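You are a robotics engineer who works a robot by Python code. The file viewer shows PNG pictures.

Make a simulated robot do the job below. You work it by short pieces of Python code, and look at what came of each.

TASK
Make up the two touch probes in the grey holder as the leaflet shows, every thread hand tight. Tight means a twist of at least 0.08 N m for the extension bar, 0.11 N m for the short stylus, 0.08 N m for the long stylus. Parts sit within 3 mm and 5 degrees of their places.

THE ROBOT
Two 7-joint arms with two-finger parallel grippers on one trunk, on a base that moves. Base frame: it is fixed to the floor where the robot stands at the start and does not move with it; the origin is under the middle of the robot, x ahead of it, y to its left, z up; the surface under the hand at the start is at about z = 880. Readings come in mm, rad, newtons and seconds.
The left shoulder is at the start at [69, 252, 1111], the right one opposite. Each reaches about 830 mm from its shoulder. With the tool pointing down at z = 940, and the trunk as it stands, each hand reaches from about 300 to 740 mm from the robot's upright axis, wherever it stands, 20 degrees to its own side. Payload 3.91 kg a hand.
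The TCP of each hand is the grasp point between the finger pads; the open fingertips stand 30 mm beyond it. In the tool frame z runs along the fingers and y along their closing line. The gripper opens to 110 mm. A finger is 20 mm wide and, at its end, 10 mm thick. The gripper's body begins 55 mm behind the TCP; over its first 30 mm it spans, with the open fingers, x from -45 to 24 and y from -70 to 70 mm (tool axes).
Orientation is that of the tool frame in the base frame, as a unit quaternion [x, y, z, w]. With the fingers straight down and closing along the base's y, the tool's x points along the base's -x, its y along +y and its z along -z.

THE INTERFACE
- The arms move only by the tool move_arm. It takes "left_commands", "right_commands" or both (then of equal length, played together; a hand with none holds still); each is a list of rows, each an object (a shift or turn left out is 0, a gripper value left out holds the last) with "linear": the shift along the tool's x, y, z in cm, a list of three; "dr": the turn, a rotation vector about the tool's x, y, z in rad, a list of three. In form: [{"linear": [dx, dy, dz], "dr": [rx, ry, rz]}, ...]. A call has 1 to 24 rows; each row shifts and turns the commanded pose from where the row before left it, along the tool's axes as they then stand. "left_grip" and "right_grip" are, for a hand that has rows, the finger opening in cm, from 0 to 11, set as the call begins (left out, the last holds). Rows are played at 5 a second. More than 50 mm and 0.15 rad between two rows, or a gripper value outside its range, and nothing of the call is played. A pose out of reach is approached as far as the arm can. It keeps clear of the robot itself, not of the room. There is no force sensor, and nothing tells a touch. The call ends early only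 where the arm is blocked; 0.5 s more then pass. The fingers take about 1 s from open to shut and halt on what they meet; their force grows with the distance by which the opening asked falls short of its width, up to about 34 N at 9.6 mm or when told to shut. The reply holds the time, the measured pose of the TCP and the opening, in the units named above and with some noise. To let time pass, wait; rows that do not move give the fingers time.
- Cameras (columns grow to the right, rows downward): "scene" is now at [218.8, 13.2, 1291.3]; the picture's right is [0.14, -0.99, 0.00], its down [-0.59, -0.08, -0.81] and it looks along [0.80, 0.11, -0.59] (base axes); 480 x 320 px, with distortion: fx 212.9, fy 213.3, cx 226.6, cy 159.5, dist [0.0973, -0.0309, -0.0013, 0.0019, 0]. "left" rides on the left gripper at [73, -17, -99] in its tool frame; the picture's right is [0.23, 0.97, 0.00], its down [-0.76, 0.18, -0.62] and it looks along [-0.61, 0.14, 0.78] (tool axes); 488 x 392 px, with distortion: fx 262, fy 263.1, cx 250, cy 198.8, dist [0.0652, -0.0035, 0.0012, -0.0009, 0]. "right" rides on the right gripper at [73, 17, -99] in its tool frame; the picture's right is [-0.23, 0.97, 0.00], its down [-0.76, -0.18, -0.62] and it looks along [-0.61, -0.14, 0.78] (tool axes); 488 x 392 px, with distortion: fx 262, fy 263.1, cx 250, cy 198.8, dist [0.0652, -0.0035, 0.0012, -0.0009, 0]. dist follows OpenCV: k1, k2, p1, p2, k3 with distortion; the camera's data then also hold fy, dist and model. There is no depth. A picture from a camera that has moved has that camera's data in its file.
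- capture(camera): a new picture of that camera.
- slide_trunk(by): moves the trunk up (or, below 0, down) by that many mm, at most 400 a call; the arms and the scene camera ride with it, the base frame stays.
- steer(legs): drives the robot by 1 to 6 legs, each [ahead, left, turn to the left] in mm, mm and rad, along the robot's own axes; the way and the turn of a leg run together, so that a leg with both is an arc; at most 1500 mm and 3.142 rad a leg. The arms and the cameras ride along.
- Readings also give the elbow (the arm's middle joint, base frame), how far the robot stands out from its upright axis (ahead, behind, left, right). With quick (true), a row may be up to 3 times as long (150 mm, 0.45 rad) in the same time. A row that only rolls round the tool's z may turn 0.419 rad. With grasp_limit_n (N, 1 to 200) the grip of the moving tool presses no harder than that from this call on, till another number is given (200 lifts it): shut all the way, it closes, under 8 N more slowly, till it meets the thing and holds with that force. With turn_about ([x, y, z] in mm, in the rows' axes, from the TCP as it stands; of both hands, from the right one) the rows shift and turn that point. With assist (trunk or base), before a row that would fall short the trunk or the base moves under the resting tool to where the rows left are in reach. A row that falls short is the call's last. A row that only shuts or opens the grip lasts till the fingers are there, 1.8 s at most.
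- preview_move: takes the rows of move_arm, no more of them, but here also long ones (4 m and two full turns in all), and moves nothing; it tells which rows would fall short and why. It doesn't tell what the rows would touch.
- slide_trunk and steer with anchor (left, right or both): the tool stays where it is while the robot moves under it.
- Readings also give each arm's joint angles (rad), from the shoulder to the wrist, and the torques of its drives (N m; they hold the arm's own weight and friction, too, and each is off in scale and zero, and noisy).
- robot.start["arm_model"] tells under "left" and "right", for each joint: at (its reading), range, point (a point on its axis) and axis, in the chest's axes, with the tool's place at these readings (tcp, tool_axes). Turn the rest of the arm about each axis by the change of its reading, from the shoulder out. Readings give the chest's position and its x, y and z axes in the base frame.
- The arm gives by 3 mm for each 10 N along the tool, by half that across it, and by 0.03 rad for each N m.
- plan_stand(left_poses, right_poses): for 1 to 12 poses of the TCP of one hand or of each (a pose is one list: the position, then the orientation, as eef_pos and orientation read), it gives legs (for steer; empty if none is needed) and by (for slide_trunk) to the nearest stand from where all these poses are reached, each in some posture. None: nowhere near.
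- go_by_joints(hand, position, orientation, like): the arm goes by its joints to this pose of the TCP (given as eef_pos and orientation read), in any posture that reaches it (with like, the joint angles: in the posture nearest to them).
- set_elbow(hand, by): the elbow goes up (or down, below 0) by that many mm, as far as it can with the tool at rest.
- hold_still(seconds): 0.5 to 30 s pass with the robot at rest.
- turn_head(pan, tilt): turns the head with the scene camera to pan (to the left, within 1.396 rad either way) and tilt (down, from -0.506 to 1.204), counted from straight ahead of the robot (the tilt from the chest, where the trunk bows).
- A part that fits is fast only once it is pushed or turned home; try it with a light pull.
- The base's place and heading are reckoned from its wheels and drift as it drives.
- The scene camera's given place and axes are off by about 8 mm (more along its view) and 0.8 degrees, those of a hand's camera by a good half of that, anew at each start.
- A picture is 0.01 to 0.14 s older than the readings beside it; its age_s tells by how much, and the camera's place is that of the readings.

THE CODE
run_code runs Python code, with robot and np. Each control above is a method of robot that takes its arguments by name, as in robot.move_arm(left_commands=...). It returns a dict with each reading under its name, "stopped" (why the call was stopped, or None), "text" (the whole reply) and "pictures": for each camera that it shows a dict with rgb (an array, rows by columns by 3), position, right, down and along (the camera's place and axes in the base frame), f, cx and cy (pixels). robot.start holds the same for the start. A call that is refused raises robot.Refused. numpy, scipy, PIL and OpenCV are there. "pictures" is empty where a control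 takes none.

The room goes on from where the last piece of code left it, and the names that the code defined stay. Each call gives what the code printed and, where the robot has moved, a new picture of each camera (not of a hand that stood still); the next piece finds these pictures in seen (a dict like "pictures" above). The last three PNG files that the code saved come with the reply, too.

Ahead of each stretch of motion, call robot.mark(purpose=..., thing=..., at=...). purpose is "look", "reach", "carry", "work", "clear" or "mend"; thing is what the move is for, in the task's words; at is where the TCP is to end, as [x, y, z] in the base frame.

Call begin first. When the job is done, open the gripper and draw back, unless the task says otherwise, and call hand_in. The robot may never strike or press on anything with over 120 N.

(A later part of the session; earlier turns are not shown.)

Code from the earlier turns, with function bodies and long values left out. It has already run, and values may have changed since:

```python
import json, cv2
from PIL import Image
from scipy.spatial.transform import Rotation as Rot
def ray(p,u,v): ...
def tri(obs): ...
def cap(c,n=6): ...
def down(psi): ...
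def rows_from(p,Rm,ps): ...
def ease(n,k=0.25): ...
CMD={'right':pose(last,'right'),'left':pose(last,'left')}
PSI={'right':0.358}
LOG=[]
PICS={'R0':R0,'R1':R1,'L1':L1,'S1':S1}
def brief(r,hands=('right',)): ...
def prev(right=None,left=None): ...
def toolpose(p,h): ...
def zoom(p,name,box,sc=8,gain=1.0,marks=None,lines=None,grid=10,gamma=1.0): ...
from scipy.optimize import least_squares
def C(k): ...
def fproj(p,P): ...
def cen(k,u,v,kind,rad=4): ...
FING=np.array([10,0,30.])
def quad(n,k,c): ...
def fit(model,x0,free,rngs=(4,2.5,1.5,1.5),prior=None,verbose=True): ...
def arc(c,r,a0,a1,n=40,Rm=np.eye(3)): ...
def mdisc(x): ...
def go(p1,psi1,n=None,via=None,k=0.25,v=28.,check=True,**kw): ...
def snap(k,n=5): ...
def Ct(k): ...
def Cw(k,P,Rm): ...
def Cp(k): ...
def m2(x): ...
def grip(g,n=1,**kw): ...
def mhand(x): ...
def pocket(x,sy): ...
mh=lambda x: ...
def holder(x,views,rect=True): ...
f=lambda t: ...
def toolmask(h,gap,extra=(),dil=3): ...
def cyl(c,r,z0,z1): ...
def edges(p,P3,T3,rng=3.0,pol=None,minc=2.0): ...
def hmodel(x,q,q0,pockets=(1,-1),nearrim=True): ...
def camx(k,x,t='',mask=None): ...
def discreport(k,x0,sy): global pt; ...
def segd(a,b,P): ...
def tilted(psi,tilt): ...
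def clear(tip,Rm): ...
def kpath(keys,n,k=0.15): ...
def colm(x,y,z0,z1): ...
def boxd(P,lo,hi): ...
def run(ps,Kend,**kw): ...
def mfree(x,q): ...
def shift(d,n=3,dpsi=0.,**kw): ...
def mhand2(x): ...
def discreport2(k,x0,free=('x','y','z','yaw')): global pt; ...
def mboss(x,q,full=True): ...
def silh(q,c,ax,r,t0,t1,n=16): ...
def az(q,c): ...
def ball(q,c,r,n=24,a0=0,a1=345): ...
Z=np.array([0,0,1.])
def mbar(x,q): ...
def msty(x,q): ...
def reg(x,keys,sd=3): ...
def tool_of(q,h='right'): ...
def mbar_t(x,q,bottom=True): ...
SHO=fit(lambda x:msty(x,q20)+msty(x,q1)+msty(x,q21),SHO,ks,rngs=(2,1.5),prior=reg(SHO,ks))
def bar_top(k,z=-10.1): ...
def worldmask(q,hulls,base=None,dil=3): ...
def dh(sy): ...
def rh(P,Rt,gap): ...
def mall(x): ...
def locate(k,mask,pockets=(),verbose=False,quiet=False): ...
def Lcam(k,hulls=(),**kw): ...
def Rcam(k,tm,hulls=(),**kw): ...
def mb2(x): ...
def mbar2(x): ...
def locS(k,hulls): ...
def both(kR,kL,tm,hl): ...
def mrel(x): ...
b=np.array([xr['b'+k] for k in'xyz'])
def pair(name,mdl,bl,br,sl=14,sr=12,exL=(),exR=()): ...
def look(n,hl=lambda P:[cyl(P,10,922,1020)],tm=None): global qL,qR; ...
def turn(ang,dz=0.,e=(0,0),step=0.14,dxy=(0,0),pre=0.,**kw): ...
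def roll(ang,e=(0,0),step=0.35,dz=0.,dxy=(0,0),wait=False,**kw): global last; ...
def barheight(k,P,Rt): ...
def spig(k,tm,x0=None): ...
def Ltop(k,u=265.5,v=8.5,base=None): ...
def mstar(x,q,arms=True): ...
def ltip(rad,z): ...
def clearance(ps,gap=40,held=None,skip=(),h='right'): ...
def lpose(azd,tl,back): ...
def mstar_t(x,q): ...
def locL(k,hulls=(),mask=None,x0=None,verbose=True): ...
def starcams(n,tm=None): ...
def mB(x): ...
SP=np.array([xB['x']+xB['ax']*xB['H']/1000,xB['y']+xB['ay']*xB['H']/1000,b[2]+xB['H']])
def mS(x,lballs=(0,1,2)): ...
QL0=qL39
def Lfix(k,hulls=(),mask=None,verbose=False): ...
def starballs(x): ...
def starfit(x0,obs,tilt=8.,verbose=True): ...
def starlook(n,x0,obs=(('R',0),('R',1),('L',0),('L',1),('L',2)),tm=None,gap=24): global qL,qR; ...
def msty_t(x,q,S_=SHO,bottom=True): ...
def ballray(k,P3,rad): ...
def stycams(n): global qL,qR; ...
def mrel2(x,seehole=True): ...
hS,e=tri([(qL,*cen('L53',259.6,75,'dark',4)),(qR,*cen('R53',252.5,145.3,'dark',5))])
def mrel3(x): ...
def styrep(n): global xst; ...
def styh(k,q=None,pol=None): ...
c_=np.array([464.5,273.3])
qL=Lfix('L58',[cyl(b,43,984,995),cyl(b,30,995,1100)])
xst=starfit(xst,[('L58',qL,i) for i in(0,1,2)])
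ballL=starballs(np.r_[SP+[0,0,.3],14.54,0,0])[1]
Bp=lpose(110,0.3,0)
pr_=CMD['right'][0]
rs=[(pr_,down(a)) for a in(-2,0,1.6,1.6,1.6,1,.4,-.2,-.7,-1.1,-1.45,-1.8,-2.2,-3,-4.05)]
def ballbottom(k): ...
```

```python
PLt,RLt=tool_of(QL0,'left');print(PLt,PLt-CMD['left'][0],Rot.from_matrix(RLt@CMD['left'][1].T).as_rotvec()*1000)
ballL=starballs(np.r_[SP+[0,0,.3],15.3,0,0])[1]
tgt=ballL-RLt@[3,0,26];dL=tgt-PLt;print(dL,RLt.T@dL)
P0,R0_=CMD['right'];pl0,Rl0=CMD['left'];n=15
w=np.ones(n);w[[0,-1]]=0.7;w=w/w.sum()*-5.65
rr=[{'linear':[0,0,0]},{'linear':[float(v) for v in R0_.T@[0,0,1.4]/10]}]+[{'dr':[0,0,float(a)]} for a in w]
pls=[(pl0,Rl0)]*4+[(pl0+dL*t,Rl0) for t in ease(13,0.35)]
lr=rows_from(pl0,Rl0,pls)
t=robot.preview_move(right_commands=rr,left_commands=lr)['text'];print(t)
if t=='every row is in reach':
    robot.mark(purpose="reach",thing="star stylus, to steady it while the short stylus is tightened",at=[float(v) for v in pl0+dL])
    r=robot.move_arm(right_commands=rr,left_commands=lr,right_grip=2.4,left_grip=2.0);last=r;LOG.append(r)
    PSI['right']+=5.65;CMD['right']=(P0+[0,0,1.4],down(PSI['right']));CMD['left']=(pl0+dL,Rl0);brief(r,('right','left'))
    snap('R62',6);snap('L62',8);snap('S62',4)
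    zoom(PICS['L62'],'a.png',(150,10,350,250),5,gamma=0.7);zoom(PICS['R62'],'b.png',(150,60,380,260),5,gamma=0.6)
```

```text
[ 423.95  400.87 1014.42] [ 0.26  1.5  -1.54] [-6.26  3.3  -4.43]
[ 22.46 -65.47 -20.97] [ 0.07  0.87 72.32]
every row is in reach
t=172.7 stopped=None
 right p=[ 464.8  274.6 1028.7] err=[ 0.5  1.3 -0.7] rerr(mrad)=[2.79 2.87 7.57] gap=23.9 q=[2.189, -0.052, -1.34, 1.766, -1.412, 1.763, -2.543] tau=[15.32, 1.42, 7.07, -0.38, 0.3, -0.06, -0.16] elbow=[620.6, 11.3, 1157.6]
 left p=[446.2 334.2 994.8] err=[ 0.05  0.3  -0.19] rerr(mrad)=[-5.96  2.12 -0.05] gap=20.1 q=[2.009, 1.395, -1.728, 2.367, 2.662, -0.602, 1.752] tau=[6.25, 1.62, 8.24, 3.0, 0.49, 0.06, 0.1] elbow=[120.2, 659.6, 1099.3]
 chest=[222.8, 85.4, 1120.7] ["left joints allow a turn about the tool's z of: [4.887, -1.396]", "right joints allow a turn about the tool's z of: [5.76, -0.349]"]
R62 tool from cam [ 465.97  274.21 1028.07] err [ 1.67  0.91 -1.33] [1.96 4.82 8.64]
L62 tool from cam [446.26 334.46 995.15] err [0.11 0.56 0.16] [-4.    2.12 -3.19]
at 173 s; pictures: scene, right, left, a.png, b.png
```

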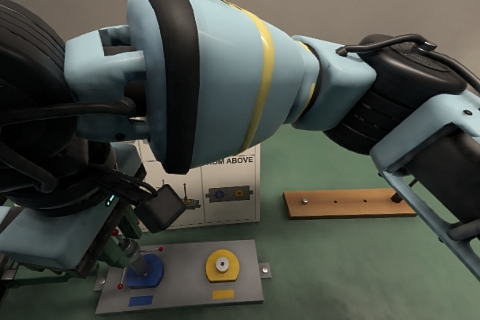

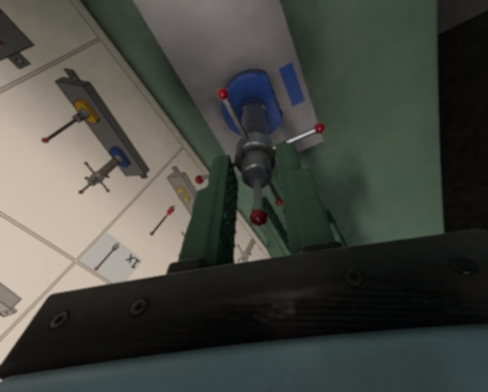

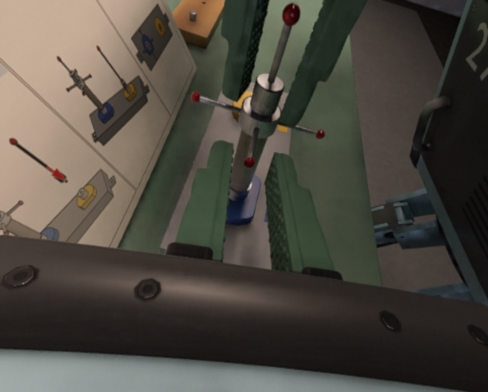

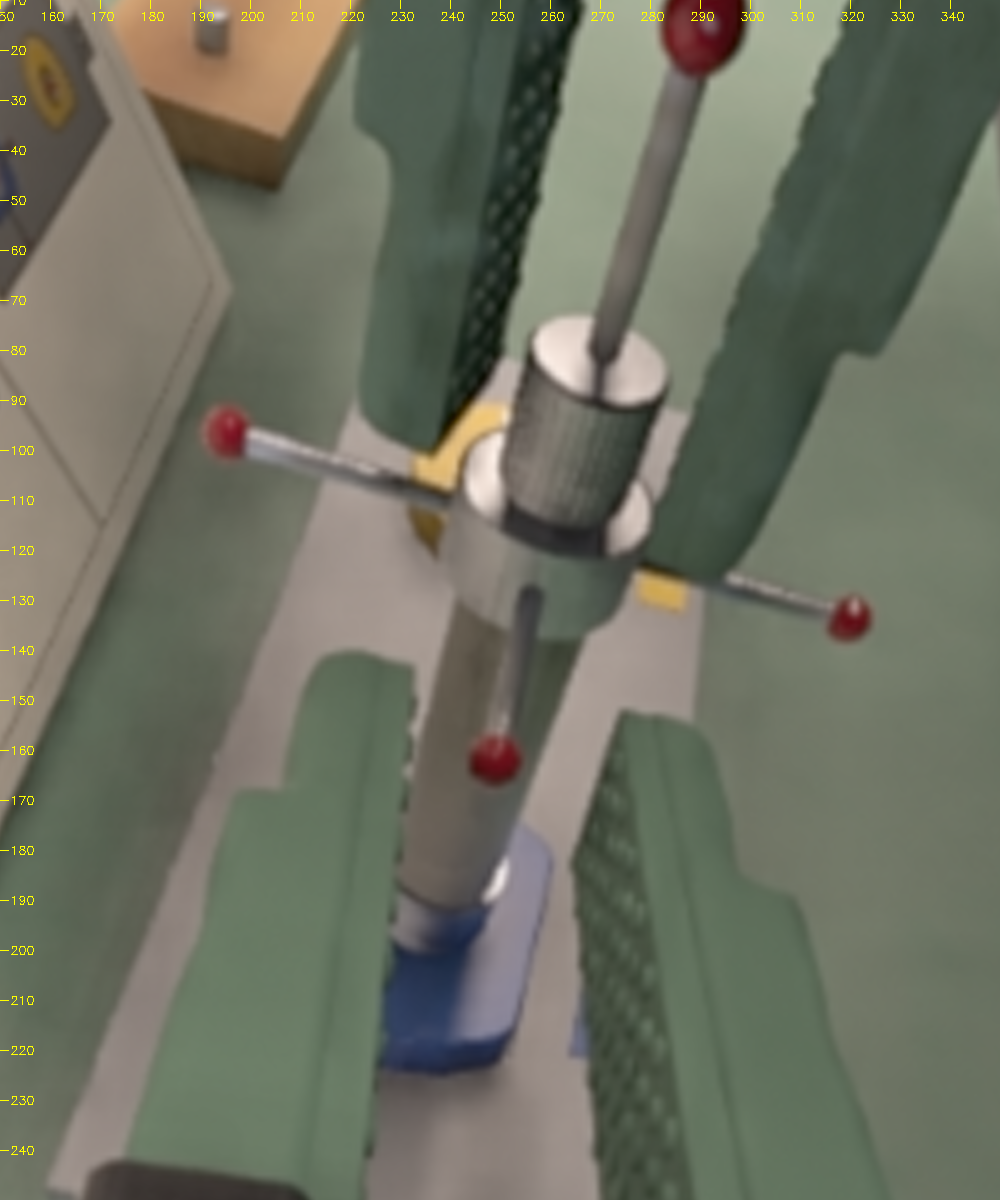

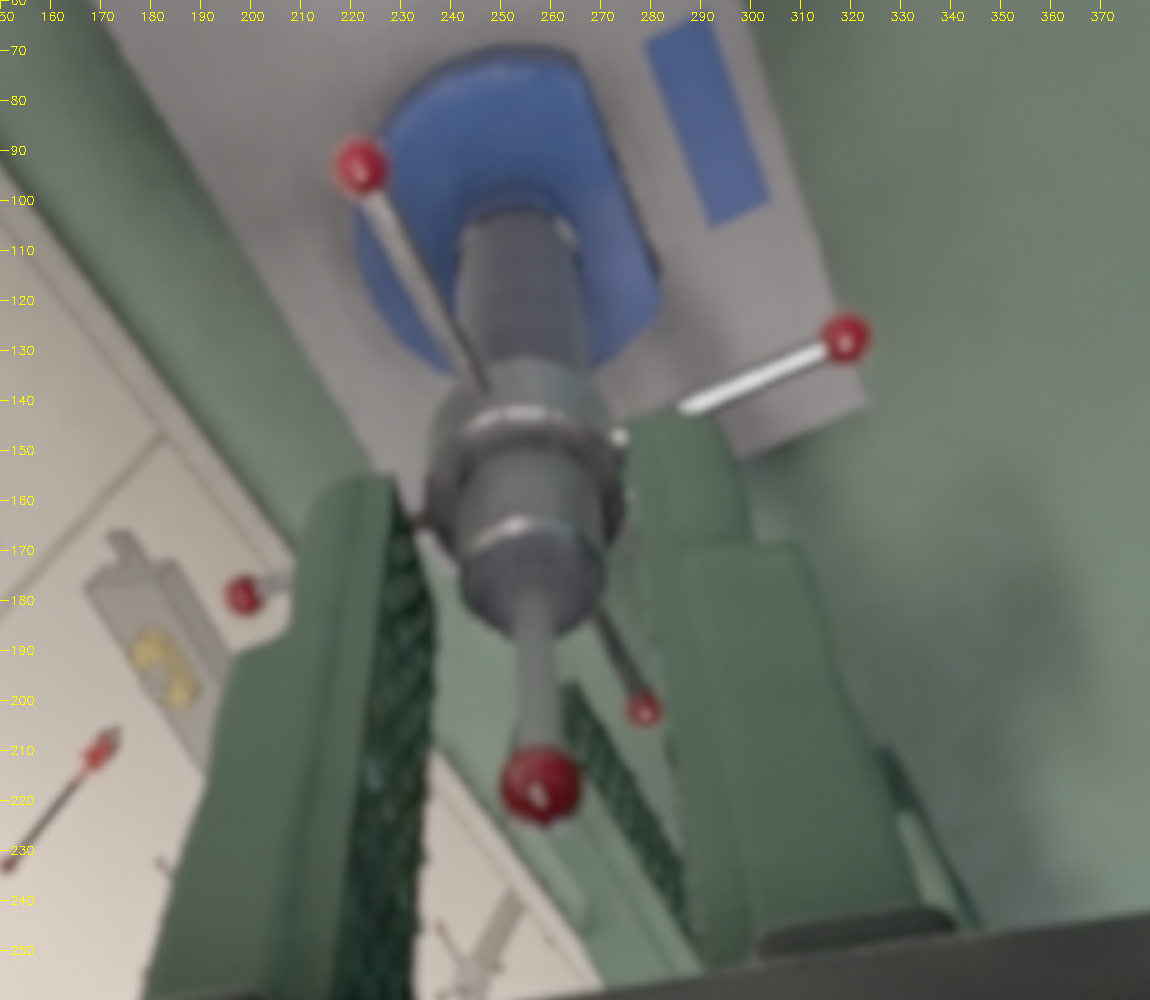

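```python
P,Rt=locate('R62',worldmask(C('R62'),dh(1)+dh(-1)+[cyl(b,10,922,995),cyl(b,13,980,996)]+[np.vstack([cyl(b,2,987,991),cyl(B_,3,986,992)]) for B_ in starballs(xst)],toolmask('right',24,[cyl([0,0],8.5,-20,34)]),4));qR=Cw('R62',P,Rt)
xst=starfit(np.r_[SP+[0,0,.3],14.6,0,0],[('R62',qR,i) for i in range(4)]);print(xst[:3]-SP)
ptl=Ct('L62');Bw=starballs(xst)
uvs=[cen('L62',195.3,96.3,'red',7),cen('L62',249,162,'red',8),cen('L62',320,133.7,'red',7)]
Pn,Rn=toolpose(PICS['L62'],'left')
def f(v):
    Rm=Rot.from_rotvec(v[3:]/1000).as_matrix()@RLt;return np.r_[((fproj(ptl,(Bw[:3]-v[:3])@Rm)-uvs)/0.3).ravel(),v[3:]/3]
so=least_squares(f,np.r_[Pn,0,0,0]);v=so.x;print(v,so.fun.round(1));Rm=Rot.from_rotvec(v[3:]/1000).as_matrix()@RLt
bt=(Bw[1]-v[:3])@Rm;print('ball in left tool',bt)
fp=np.array([[FING[0],-10.05-FING[1],FING[2]],[FING[0],10.05+FING[1],FING[2]],[-FING[0],10.05+FING[1],FING[2]]]);print(fproj(ptl,fp))
zoom(ptl,'a.png',(220,130,290,195),14,gamma=0.7,marks=fproj(ptl,np.vstack([fp,bt])))
```

```text
R62 located [ 466.    272.95 1027.8 ] vs cmd [ 1.7  -0.35 -1.6 ] [2.41 4.98 8.82]
star [465.82 273.41 993.33  14.37   0.73  -3.2 ] res px [-0.   0.   0.3 -0.1 -0.1  0.3 -0.  -0.1]
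[ 0.4   0.05 -0.6 ]
[446.74 335.52 993.19  -1.99   0.47   0.38] [ 0.6 -0.2 -0.5  1.1 -0.1 -1.  -0.7  0.2  0.1]
ball in left tool [ 2.38 -0.69 26.33]
[[232.9  143.15]
 [273.39 151.68]
 [264.01 181.15]]
at 173 s; pictures: a.png
```

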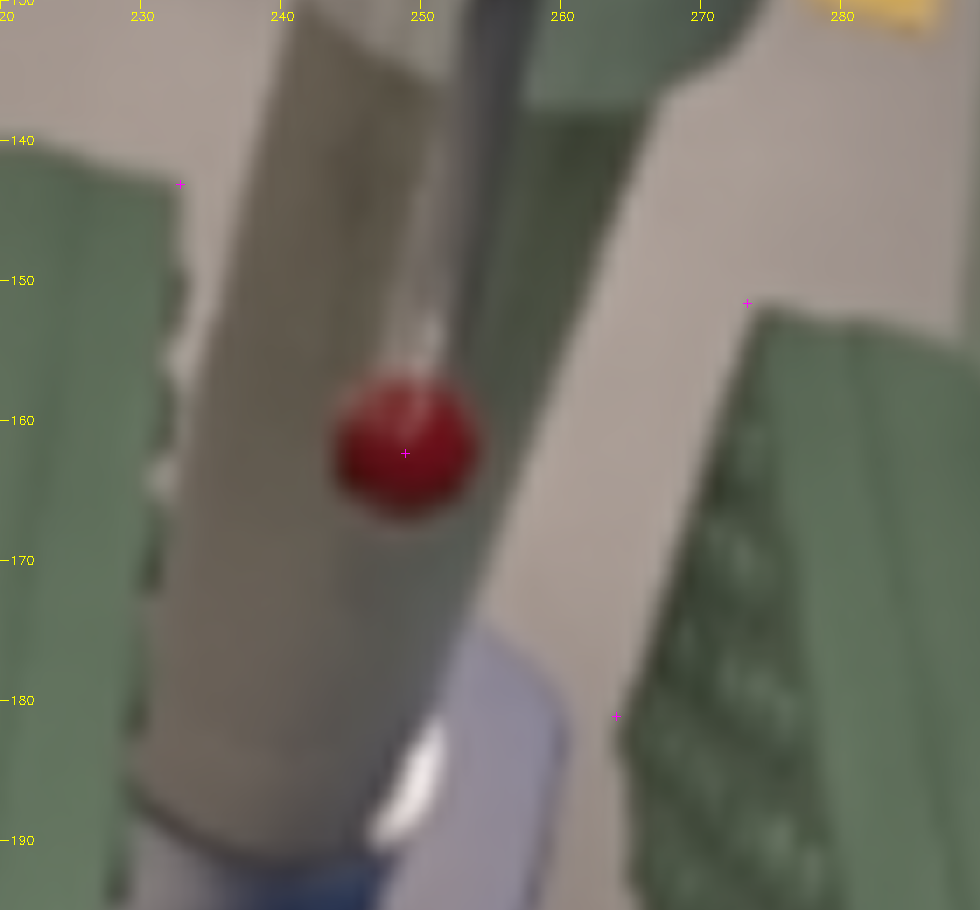

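```python
robot.mark(purpose="work",thing="tighten the short stylus, the left hand steadying the star",at=[464.3,273.3,1028])
r=robot.move_arm(left_commands=[{'linear':[0,0,0]}],left_grip=0.62);last=r;LOG.append(r);brief(r,('left',))
def staryaw(n):
    k='L%d'%n;PICS[k]=cap('left',5);u=[cen(k,*p_,'red',7) for p_ in UV3]
    for i in range(3): UV3[i]=u[i]
    q=Cw(k,v[:3],Rm_L);x=starfit(xst,[(k,q,i) for i in(0,2)],tilt=1.5,verbose=False)
    print(k,'balls',np.array(u).ravel(),'tip',cen(k,290.5,15,'red',13),'yaw',x[3].round(2));return x
Rm_L=Rm;UV3=[np.array(u) for u in uvs]
staryaw(62);zoom(PICS['L62'],'b.png',(190,60,330,190),6,gamma=0.7)
roll(1.9,step=0.3,dz=-1.3,dxy=(-0.2,0.2),wait=True,rg=0,grasp_limit_n=16)
staryaw(63);zoom(PICS['L63'],'a.png',(190,60,330,190),6,gamma=0.7)
```

```text
t=173.3 stopped=None
 left p=[446.2 334.1 994.8] err=[ 0.05  0.2  -0.19] rerr(mrad)=[-5.96  2.12 -0.05] gap=6.2 q=[2.009, 1.395, -1.728, 2.367, 2.662, -0.602, 1.752] tau=[6.13, 1.63, 8.34, 3.14, 0.46, 0.06, 0.14] elbow=[120.2, 659.6, 1099.3]
 chest=[222.7, 85.3, 1120.7] ["left joints allow a turn about the tool's z of: [4.887, -1.396]"]
L62 balls [195.06  97.42 251.28 162.13 319.99 133.  ] tip [290.39  14.54] yaw 15.61
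t=176.2 stopped=None
 right p=[ 464.2  275.  1028.6] err=[0.1 1.5 0.5] rerr(mrad)=[2.28 1.68 2.91] gap=14.5 q=[2.402, -0.028, -1.522, 1.765, -1.244, 1.545, -0.691] tau=[14.16, 2.66, 5.9, -2.12, 0.36, -0.12, -0.11] elbow=[609.9, 0.2, 1217.3]
 chest=[224.4, 85.2, 1119.4] ["right joints allow a turn about the tool's z of: [3.491, -2.269]"]
L63 balls [194.51  98.08 251.35 163.13 319.73 132.64] tip [270.07  20.83] yaw 16.33
at 176 s; pictures: scene, right, left, b.png, a.png
```

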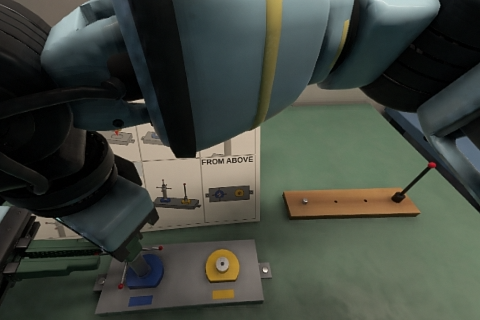

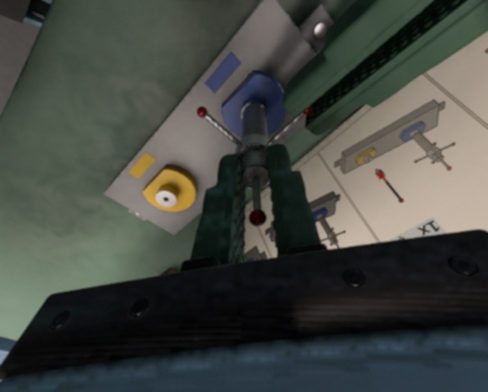

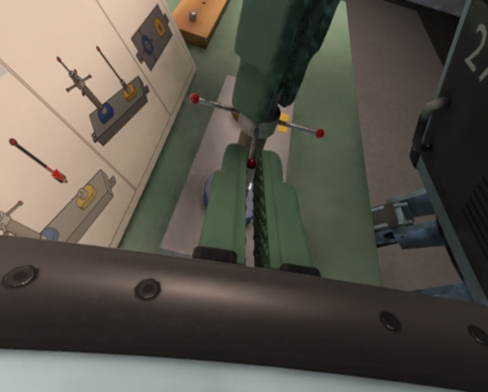

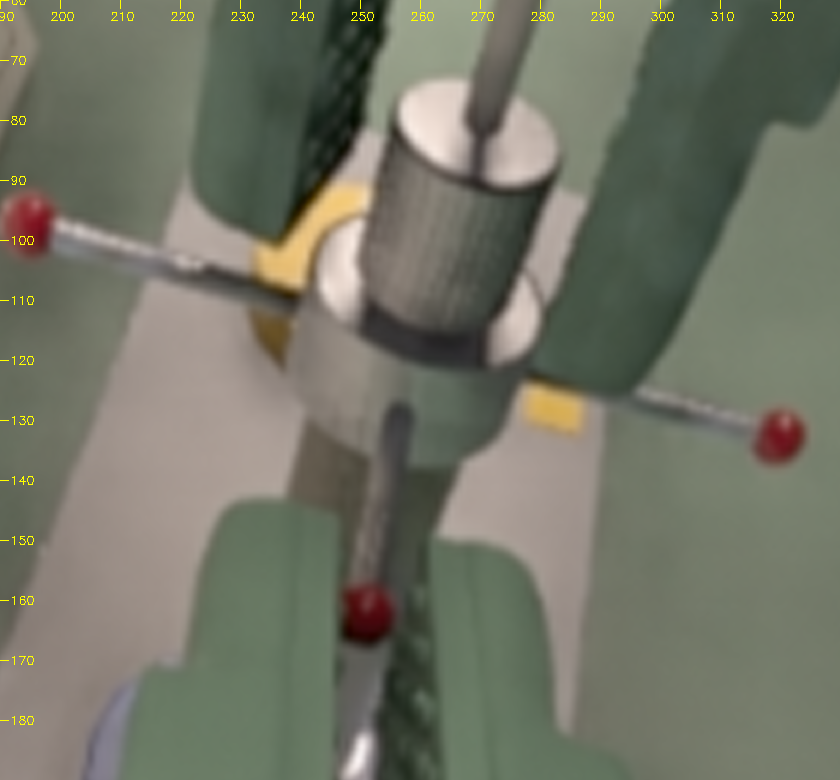

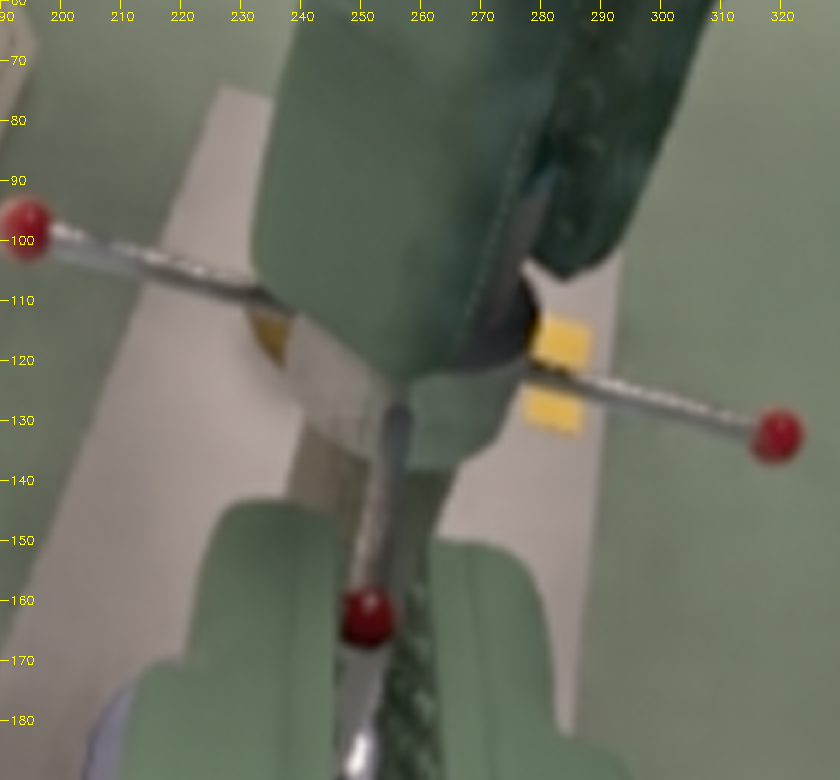

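```python
r=roll(1.9,step=0.3,dz=-0.2,dxy=(0,-0.2));staryaw(64)
if r['right_joint torques'][6]<-0.04:
    r=roll(1.85,step=0.3,dz=-0.2);staryaw(65);zoom(PICS['L65'],'a.png',(190,0,330,190),5,gamma=0.7)
else: zoom(PICS['L64'],'a.png',(190,0,330,190),5,gamma=0.7)
```

```text
t=178.1 stopped=None
 right p=[ 464.7  273.6 1029.8] err=[0.6 0.3 1.9] rerr(mrad)=[3.57 1.82 3.6 ] gap=14.5 q=[2.611, -0.033, -1.707, 1.766, -1.065, 1.335, 1.114] tau=[13.29, 4.83, 5.29, -2.96, 0.11, -0.1, -0.14] elbow=[583.2, -6.2, 1274.4]
 chest=[224.2, 85.2, 1119.8] ["right joints allow a turn about the tool's z of: [1.571, -4.189]"]
L64 balls [194.39  97.89 251.47 162.48 319.64 132.06] tip [282.25  12.73] yaw 16.6
t=180.1 stopped=None
 right p=[ 464.4  273.6 1029.5] err=[0.3 0.3 1.8] rerr(mrad)=[ 1.8  -0.88  1.68] gap=14.5 q=[2.806, -0.082, -1.878, 1.765, -0.86, 1.159, 2.836] tau=[12.37, 5.57, 4.22, -3.63, 0.31, -0.18, -0.04] elbow=[546.8, -2.0, 1325.8]
 chest=[224.0, 84.7, 1120.2] ["right joints allow a turn about the tool's z of: [0.175, -6.109]"]
L65 balls [194.39  98.02 251.28 163.04 319.71 132.65] tip [290.78  17.11] yaw 16.29
at 180 s; pictures: scene, right, a.png
```

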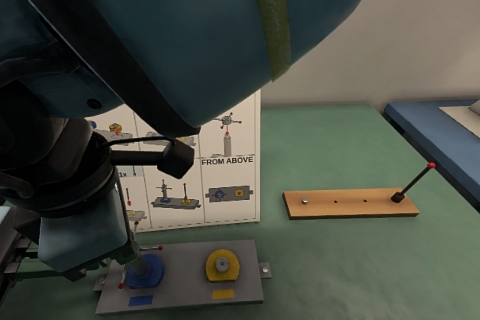

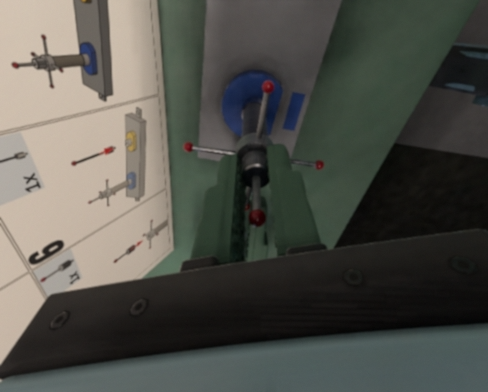

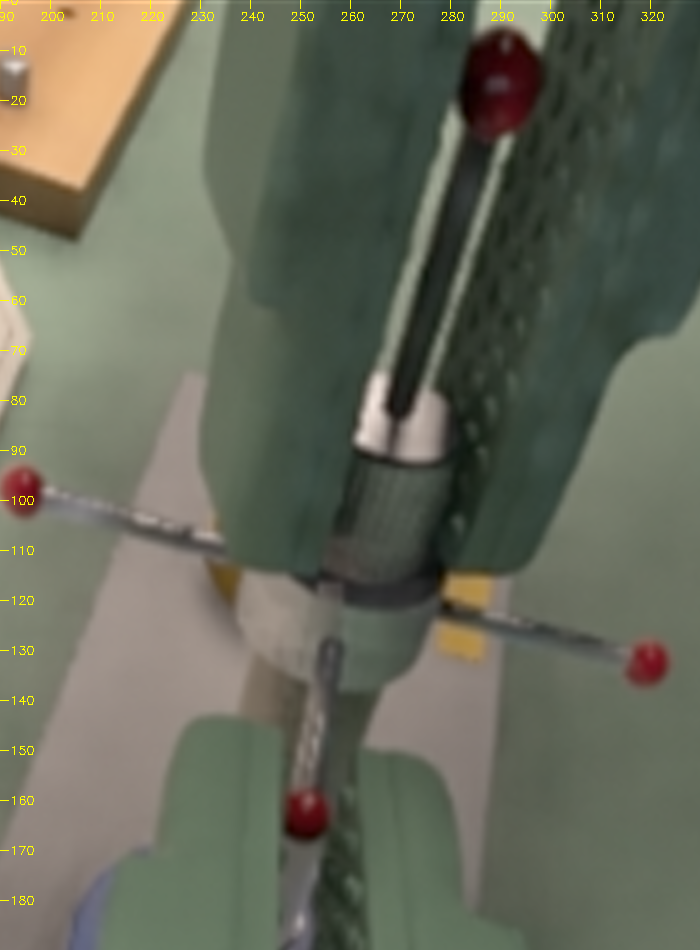

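```python
roll(-5.65,step=0.39,dz=1.5,wait=True,rg=24)
staryaw(66);zoom(PICS['L66'],'b.png',(230,0,310,145),7,gamma=0.7)
r=roll(1.0,step=0.25,dz=-1.3,wait=True,rg=0,grasp_limit_n=16);staryaw(67)
```

```text
t=184.2 stopped=None
 right p=[ 464.8  273.3 1029.1] err=[ 0.7  0.  -0.1] rerr(mrad)=[2.83 0.04 7.57] gap=23.8 q=[2.197, -0.054, -1.347, 1.768, -1.41, 1.756, -2.545] tau=[14.83, 2.62, 7.26, -1.02, 0.36, 0.09, -0.12] elbow=[620.0, 11.1, 1155.0]
 chest=[224.1, 84.9, 1120.3] ["right joints allow a turn about the tool's z of: [5.76, -0.349]"]
L66 balls [195.88  96.86 251.41 162.17 320.76 133.17] tip [290.64  15.82] yaw 15.1
t=186.5 stopped=None
 right p=[ 465.3  273.2 1029. ] err=[ 1.2 -0.1  1.1] rerr(mrad)=[ 2.5  -1.32  5.53] gap=15.2 q=[2.276, -0.042, -1.401, 1.765, -1.351, 1.688, -1.553] tau=[14.37, 2.33, 6.26, -0.96, 0.28, -0.17, -0.11] elbow=[618.3, 7.5, 1175.8]
 chest=[226.2, 85.2, 1116.1] ["right joints allow a turn about the tool's z of: [4.887, -1.396]"]
L67 balls [195.92  96.84 251.72 162.49 320.73 132.97] tip [277.9   11.92] yaw 15.27
at 186 s; pictures: scene, right, b.png
```

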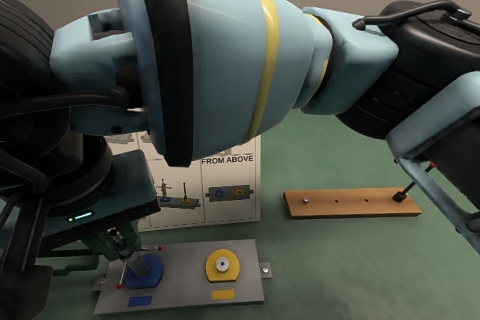

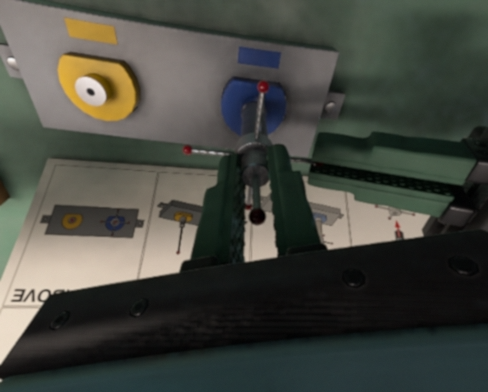

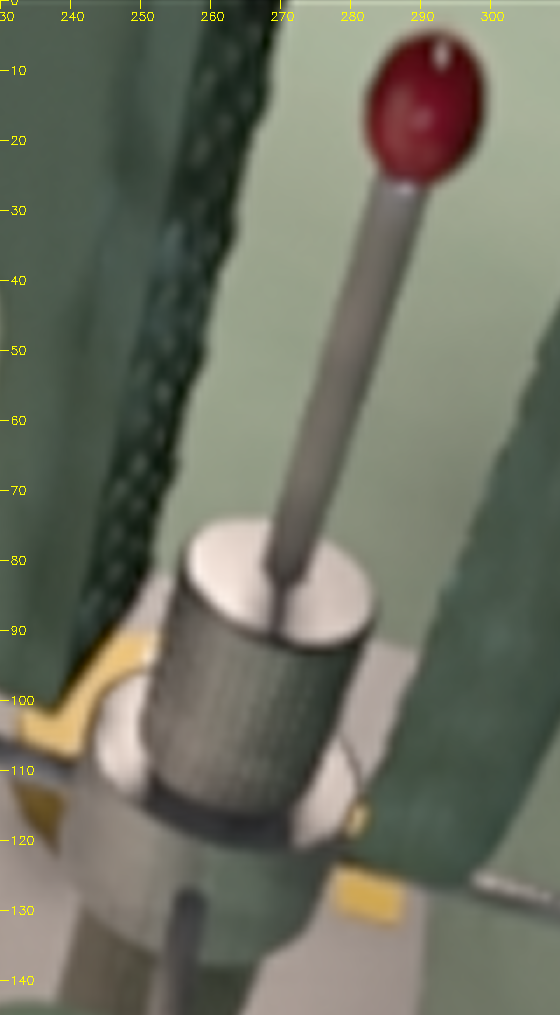

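```python
for i in range(4):
    r=roll(1.0,step=0.25,dz=-0.1);x=staryaw(68+i)
    if r['right_joint torques'][6]>-0.045 or abs(x[3]-15)>2: break
```

```text
t=187.8 stopped=None
 right p=[ 465.   273.5 1028. ] err=[0.9 0.2 0.2] rerr(mrad)=[ 1.56 -2.36  5.6 ] gap=15.2 q=[2.327, -0.033, -1.466, 1.766, -1.307, 1.614, -0.571] tau=[13.54, 3.36, 5.58, -1.47, 0.31, -0.06, -0.09] elbow=[612.8, 3.9, 1198.5]
 chest=[224.8, 84.6, 1123.2] ["right joints allow a turn about the tool's z of: [3.84, -2.443]"]
L68 balls [195.73  96.69 251.27 162.07 320.71 132.75] tip [306.64  14.45] yaw 15.3
t=189.3 stopped=None
 right p=[ 465.3  274.6 1028.5] err=[1.2 1.3 0.8] rerr(mrad)=[-2.82 -0.24  8.99] gap=15.2 q=[2.426, -0.03, -1.548, 1.761, -1.225, 1.518, 0.393] tau=[13.76, 3.89, 5.97, -1.75, 0.05, -0.24, -0.09] elbow=[606.8, -0.3, 1224.0]
 chest=[225.2, 84.3, 1119.6] ["right joints allow a turn about the tool's z of: [2.793, -3.491]"]
L69 balls [195.66  97.27 251.23 162.76 320.66 133.18] tip [290.18  17.38] yaw 15.4
t=190.7 stopped=None
 right p=[ 464.2  274.4 1026.8] err=[ 0.1  1.1 -0.8] rerr(mrad)=[ 2.59 -1.14  7.54] gap=15.3 q=[2.531, -0.03, -1.648, 1.768, -1.136, 1.403, 1.351] tau=[13.85, 5.05, 5.76, -2.66, 0.26, -0.08, 0.04] elbow=[592.4, -0.2, 1255.9]
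 chest=[224.1, 85.4, 1120.1] ["right joints allow a turn about the tool's z of: [1.745, -4.363]"]
L70 balls [196.    96.68 251.28 162.05 320.95 133.42] tip [283.14  12.41] yaw 14.83
at 191 s; pictures: scene, right
```

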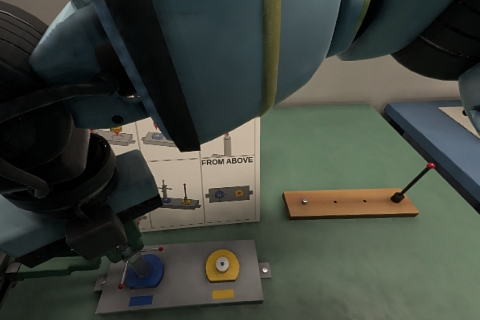

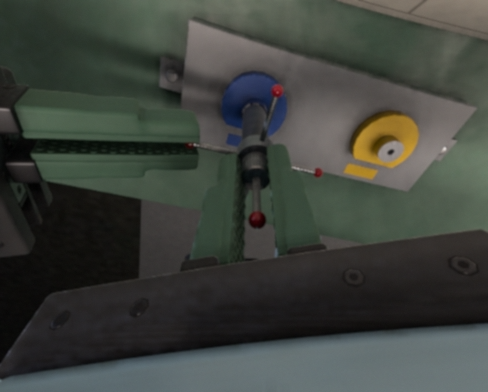

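```python
r=roll(0.15,step=0.15,wait=True,rg=0,grasp_limit_n=24);x=staryaw(71)
for i in range(3):
    if abs(x[3]-14.6)>2.5 or r['right_joint torques'][6]>0.2: break
    r=roll(0.15,step=0.15);x=staryaw(72+i)
```

```text
t=191.4 stopped=None
 right p=[ 464.3  274.4 1026.7] err=[ 0.2  1.1 -0.9] rerr(mrad)=[ 1.91  0.58 11.43] gap=14.5 q=[2.548, -0.03, -1.662, 1.768, -1.121, 1.386, 1.491] tau=[14.2, 4.43, 5.95, -3.71, 0.35, -0.13, -0.04] elbow=[596.4, -5.4, 1259.6]
 chest=[224.2, 85.4, 1120.1] ["right joints allow a turn about the tool's z of: [1.571, -4.538]"]
L71 balls [196.3   96.68 251.22 161.98 320.9  133.42] tip [277.76  10.18] yaw 14.78
t=192.0 stopped=None
 right p=[ 464.3  274.3 1026.7] err=[ 0.2  1.  -0.9] rerr(mrad)=[-0.44  1.95 12.45] gap=14.5 q=[2.566, -0.031, -1.677, 1.768, -1.107, 1.368, 1.628] tau=[14.57, 4.67, 6.14, -3.21, 0.3, -0.1, -0.05] elbow=[591.1, -3.2, 1262.8]
 chest=[224.1, 85.4, 1120.1] ["right joints allow a turn about the tool's z of: [1.571, -4.712]"]
L72 balls [196.42  96.83 251.07 161.97 320.96 133.59] tip [273.83  10.86] yaw 14.74
t=192.5 stopped=None
 right p=[ 464.3  274.3 1026.7] err=[ 0.2  1.  -0.9] rerr(mrad)=[1.98 0.29 9.45] gap=14.5 q=[2.585, -0.033, -1.693, 1.768, -1.089, 1.351, 1.773] tau=[13.8, 5.07, 6.28, -3.54, 0.44, -0.14, 0.02] elbow=[585.2, -3.4, 1269.2]
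 chest=[224.1, 85.4, 1120.1] ["right joints allow a turn about the tool's z of: [1.396, -4.887]"]
L73 balls [196.39  96.68 251.03 162.02 321.14 133.75] tip [266.15  16.42] yaw 14.56
t=193.0 stopped=None
 right p=[ 464.3  274.2 1026.6] err=[ 0.2  0.9 -1. ] rerr(mrad)=[ 2.    0.14 12.56] gap=14.5 q=[2.604, -0.037, -1.71, 1.768, -1.072, 1.333, 1.911] tau=[13.75, 5.03, 5.79, -3.52, 0.37, -0.01, 0.03] elbow=[586.0, -6.7, 1275.1]
 chest=[224.1, 85.4, 1120.1] ["right joints allow a turn about the tool's z of: [1.222, -5.061]"]
L74 balls [196.53  96.54 251.01 162.04 321.09 133.87] tip [286.19  10.05] yaw 14.35
at 193 s; pictures: scene, right
```

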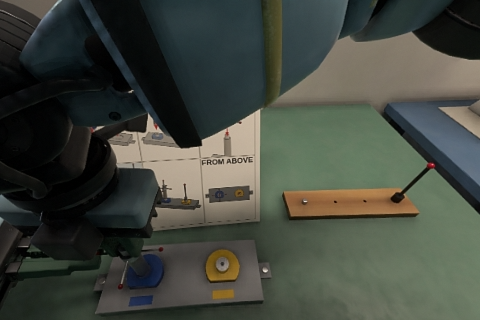

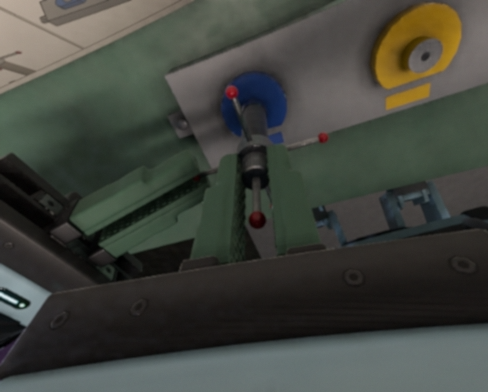

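```python
for i in range(4):
    r=roll(0.2,step=0.2);x=staryaw(75+i)
    if abs(x[3]-14.6)>2.0 or r['right_joint torques'][6]>0.17: break
```

```text
t=193.6 stopped=None
 right p=[ 464.3  274.2 1026.8] err=[ 0.2  0.9 -0.8] rerr(mrad)=[ 2.   -0.06 10.42] gap=14.5 q=[2.63, -0.04, -1.733, 1.768, -1.045, 1.309, 2.096] tau=[14.06, 5.36, 5.87, -3.81, 0.12, -0.17, 0.06] elbow=[579.7, -3.6, 1283.0]
 chest=[224.2, 85.4, 1120.1] ["right joints allow a turn about the tool's z of: [1.047, -5.236]"]
L75 balls [196.87  96.42 250.91 162.09 321.44 133.92] tip [291.81  15.5 ] yaw 14.24
t=194.3 stopped=None
 right p=[ 464.3  274.5 1026.9] err=[ 0.2  1.2 -0.7] rerr(mrad)=[0.  0.  9.7] gap=14.5 q=[2.658, -0.047, -1.758, 1.766, -1.016, 1.285, 2.279] tau=[13.09, 5.39, 5.9, -3.93, 0.12, -0.25, -0.01] elbow=[575.9, -5.8, 1289.4]
 chest=[224.2, 85.5, 1120.1] ["right joints allow a turn about the tool's z of: [0.873, -5.411]"]
L76 balls [197.01  96.39 251.04 162.7  321.69 134.77] tip [269.3   28.27] yaw 13.71
t=194.9 stopped=None
 right p=[ 464.4  274.2 1026.9] err=[ 0.3  0.9 -0.7] rerr(mrad)=[-0.45 -1.95 12.61] gap=14.5 q=[2.704, -0.056, -1.794, 1.766, -0.97, 1.246, 2.449] tau=[13.59, 5.83, 5.76, -4.56, 0.31, -0.17, 0.02] elbow=[567.0, -7.8, 1299.8]
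 chest=[224.6, 85.3, 1121.1] ["right joints allow a turn about the tool's z of: [0.524, -5.585]"]
L77 balls [197.16  96.39 250.9  163.1  321.94 134.67] tip [298.64  20.88] yaw 13.77
t=195.5 stopped=None
 right p=[ 463.8  274.1 1026.9] err=[-0.3  0.8 -0.7] rerr(mrad)=[-1.89  0.65 11.11] gap=14.5 q=[2.737, -0.063, -1.82, 1.768, -0.937, 1.215, 2.634] tau=[13.56, 6.43, 5.27, -3.87, 0.32, -0.13, 0.03] elbow=[561.9, -8.7, 1310.1]
 chest=[224.6, 85.4, 1121.1] ["right joints allow a turn about the tool's z of: [0.349, -5.76]"]
L78 balls [197.15  96.38 251.06 162.69 321.94 134.66] tip [297.04  18.9 ] yaw 13.75
at 195 s; pictures: scene, right
```

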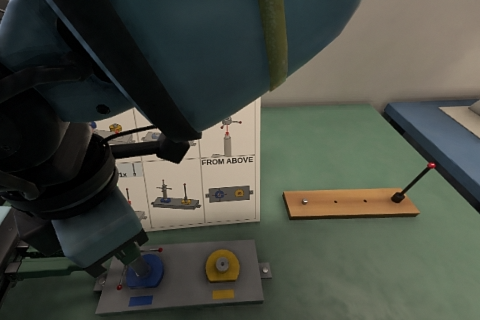

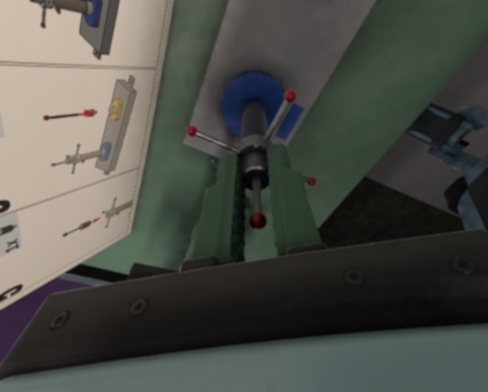

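```python
roll(-1.4,step=0.39,dz=1.2,wait=True,rg=22)
staryaw(79)
r=roll(0.3,step=0.15,dz=-0.8,wait=True,rg=0,grasp_limit_n=34);x=staryaw(80)
for i in range(4):
    if abs(x[3]-14.6)>2.5 or r['right_joint torques'][6]>0.2: break
    r=roll(0.2,step=0.2);x=staryaw(81+i)
```

```text
t=197.3 stopped=None
 right p=[ 465.3  273.7 1030.3] err=[1.2 0.4 1.5] rerr(mrad)=[-1.86 -0.72  5.68] gap=22.1 q=[2.522, -0.026, -1.632, 1.763, -1.141, 1.422, 1.354] tau=[13.7, 4.48, 6.66, -2.68, 0.12, -0.12, -0.17] elbow=[597.2, -1.4, 1252.9]
 chest=[224.6, 85.3, 1121.1] ["right joints allow a turn about the tool's z of: [1.745, -4.363]"]
L79 balls [196.5   97.03 251.42 162.7  321.32 133.54] tip [283.78  13.25] yaw 14.94
t=198.8 stopped=None
 right p=[ 465.6  274.6 1028.4] err=[1.5 1.3 0.4] rerr(mrad)=[ 0.    0.   10.51] gap=14.6 q=[2.58, -0.033, -1.677, 1.763, -1.093, 1.372, 1.625] tau=[14.43, 5.08, 5.77, -4.13, 0.3, -0.05, 0.07] elbow=[591.3, -2.9, 1265.3]
 chest=[225.0, 84.8, 1119.9] ["right joints allow a turn about the tool's z of: [1.571, -4.712]"]
L80 balls [197.38  96.36 250.84 162.12 321.79 134.47] tip [273.82  11.84] yaw 13.81
t=199.3 stopped=None
 right p=[ 465.7  274.9 1028.4] err=[1.6 1.6 0.4] rerr(mrad)=[-1.99 -0.24  7.12] gap=14.6 q=[2.604, -0.038, -1.698, 1.759, -1.068, 1.349, 1.813] tau=[13.6, 5.08, 6.2, -4.27, 0.25, -0.38, 0.02] elbow=[583.5, -3.8, 1272.8]
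 chest=[224.9, 84.6, 1119.9] ["right joints allow a turn about the tool's z of: [1.222, -4.887]"]
L81 balls [197.66  96.39 250.79 162.78 321.84 134.97] tip [291.95  24.44] yaw 13.42
t=199.8 stopped=None
 right p=[ 465.1  274.6 1028.5] err=[1.  1.3 0.5] rerr(mrad)=[-2.   -0.04 14.39] gap=14.6 q=[2.63, -0.042, -1.721, 1.763, -1.044, 1.325, 1.995] tau=[13.83, 5.73, 5.1, -3.96, 0.32, -0.12, 0.13] elbow=[582.9, -2.2, 1280.5]
 chest=[224.8, 84.7, 1119.9] ["right joints allow a turn about the tool's z of: [1.047, -5.061]"]
L82 balls [198.09  96.18 250.73 163.2  322.08 135.33] tip [283.08  15.11] yaw 12.97
t=200.4 stopped=None
 right p=[ 465.2  274.5 1028.5] err=[1.1 1.2 0.5] rerr(mrad)=[-1.84  2.15 14.22] gap=14.6 q=[2.656, -0.044, -1.744, 1.763, -1.018, 1.299, 2.176] tau=[14.08, 5.6, 5.25, -3.98, 0.35, -0.11, 0.12] elbow=[574.2, -4.9, 1286.5]
 chest=[224.9, 84.7, 1119.9] ["right joints allow a turn about the tool's z of: [0.873, -5.236]"]
L83 balls [198.12  95.88 250.78 162.88 322.18 135.66] tip [284.05   9.29] yaw 12.58
t=200.9 stopped=None
 right p=[ 465.1  274.6 1028.5] err=[1.  1.3 0.5] rerr(mrad)=[-3.58  2.68 12.65] gap=14.6 q=[2.686, -0.051, -1.77, 1.761, -0.986, 1.272, 2.361] tau=[13.71, 5.57, 5.41, -4.61, 0.23, -0.33, 0.05] elbow=[570.0, -4.4, 1295.0]
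 chest=[224.9, 84.6, 1119.9] ["right joints allow a turn about the tool's z of: [0.698, -5.585]"]
L84 balls [198.39  95.83 250.76 163.07 322.38 136.44] tip [303.04  20.05] yaw 12.04
at 201 s; pictures: scene, right
```

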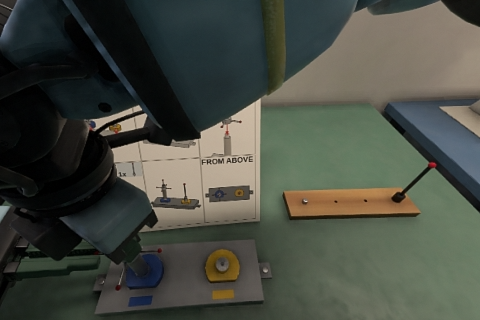

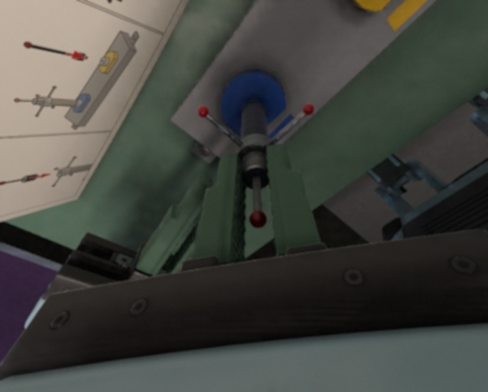

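```python
import inspect
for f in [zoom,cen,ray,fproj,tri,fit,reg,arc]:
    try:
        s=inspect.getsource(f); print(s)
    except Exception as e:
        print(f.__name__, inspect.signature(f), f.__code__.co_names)
print(robot.start['arm_model']['right'])
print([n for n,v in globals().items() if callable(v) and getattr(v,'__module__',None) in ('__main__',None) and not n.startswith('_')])
for c in ('scene','left','right'):
    p=cap(c,3); Image.fromarray(cv2.resize(np.clip(p['rgb'],0,255).astype(np.uint8),None,fx=2,fy=2,interpolation=cv2.INTER_CUBIC)).save(c+'_now.png')
```

```text
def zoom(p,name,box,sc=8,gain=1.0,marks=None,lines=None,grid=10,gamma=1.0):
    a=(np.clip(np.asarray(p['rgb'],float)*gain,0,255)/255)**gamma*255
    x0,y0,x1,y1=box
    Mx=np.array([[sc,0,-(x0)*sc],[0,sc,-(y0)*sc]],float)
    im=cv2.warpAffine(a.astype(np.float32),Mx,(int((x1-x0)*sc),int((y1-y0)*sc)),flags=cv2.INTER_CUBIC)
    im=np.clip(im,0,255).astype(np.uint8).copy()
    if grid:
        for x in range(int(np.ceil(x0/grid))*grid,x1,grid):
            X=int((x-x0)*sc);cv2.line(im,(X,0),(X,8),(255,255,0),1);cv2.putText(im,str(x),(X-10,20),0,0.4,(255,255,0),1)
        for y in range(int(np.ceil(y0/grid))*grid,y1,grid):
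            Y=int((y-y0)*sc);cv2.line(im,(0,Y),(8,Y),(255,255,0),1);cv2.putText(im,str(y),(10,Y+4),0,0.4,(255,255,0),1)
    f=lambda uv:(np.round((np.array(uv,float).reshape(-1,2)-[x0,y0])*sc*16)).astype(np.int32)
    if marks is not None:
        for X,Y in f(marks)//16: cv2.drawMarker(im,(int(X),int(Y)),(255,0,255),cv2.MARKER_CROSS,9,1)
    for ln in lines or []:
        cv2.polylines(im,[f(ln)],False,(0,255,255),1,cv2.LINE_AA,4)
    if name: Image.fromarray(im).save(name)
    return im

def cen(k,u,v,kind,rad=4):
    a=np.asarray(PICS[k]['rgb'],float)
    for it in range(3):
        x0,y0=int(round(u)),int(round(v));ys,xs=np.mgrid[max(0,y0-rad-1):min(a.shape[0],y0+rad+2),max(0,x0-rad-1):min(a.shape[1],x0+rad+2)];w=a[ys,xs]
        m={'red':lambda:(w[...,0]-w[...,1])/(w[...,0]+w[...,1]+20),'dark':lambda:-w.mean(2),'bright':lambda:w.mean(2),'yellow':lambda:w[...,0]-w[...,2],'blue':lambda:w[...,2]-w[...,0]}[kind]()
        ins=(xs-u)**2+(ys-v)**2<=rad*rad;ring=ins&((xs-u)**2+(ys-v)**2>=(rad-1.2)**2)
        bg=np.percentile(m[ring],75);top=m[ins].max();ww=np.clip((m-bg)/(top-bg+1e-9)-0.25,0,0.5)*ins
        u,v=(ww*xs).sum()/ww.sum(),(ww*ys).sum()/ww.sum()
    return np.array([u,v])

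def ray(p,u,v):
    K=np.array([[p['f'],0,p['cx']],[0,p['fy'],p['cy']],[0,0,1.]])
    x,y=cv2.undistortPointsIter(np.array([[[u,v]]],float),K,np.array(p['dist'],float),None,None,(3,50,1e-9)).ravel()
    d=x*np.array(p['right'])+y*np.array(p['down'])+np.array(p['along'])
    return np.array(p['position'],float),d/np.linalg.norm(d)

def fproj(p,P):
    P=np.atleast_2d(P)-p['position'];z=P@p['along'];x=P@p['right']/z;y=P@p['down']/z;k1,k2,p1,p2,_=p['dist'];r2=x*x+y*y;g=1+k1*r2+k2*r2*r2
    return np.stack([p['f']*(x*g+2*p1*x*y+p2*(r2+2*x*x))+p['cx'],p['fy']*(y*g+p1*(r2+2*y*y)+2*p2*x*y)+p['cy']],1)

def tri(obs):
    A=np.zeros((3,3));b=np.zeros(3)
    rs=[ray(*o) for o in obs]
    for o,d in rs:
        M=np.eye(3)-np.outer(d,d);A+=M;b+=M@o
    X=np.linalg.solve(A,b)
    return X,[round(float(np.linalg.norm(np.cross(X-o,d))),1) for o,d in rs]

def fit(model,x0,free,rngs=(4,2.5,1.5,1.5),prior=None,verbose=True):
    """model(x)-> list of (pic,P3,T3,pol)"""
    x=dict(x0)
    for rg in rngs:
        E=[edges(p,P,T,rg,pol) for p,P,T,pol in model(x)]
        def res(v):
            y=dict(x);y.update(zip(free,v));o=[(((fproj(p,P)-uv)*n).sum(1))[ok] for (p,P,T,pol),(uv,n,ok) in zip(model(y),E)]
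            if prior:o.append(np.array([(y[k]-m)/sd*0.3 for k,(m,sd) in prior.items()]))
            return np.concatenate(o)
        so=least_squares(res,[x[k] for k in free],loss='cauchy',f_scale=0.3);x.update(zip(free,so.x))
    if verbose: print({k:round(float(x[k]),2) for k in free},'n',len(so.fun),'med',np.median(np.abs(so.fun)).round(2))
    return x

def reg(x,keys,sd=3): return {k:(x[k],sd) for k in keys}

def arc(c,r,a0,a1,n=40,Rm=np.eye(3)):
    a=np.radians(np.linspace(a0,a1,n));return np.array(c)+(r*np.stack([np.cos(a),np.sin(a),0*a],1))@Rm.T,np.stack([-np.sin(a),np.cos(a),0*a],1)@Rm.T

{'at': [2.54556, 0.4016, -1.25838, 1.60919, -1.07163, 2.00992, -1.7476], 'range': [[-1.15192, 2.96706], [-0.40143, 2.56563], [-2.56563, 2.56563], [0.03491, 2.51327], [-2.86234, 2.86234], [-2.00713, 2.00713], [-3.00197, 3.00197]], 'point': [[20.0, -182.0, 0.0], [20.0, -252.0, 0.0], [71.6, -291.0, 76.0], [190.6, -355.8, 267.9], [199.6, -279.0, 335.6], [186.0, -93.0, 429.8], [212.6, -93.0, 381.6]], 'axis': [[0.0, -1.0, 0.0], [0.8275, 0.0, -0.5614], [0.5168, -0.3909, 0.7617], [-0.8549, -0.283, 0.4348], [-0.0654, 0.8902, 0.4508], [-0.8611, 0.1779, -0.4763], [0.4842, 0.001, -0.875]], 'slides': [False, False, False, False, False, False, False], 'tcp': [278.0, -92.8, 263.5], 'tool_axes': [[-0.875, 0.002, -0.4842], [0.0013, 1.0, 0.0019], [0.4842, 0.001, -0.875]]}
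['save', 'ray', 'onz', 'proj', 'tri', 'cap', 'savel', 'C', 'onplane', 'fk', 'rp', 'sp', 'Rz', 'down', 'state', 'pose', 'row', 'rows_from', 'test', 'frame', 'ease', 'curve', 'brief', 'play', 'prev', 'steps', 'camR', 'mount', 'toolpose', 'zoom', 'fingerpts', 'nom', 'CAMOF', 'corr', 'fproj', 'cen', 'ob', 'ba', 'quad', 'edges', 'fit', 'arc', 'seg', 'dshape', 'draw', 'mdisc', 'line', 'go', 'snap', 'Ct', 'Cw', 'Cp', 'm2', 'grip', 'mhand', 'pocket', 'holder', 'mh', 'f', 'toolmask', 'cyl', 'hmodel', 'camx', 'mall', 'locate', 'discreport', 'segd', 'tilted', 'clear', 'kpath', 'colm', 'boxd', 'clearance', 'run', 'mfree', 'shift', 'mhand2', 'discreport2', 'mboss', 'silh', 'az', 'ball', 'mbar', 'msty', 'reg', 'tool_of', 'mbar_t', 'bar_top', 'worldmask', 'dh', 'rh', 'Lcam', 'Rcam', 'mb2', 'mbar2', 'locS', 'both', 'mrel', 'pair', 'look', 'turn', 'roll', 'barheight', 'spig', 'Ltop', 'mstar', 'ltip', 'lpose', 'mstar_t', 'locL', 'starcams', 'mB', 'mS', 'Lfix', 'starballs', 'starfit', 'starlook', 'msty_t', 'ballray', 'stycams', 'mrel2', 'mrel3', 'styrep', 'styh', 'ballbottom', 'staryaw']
at 201 s; pictures: scene_now.png, left_now.png, right_now.png
```

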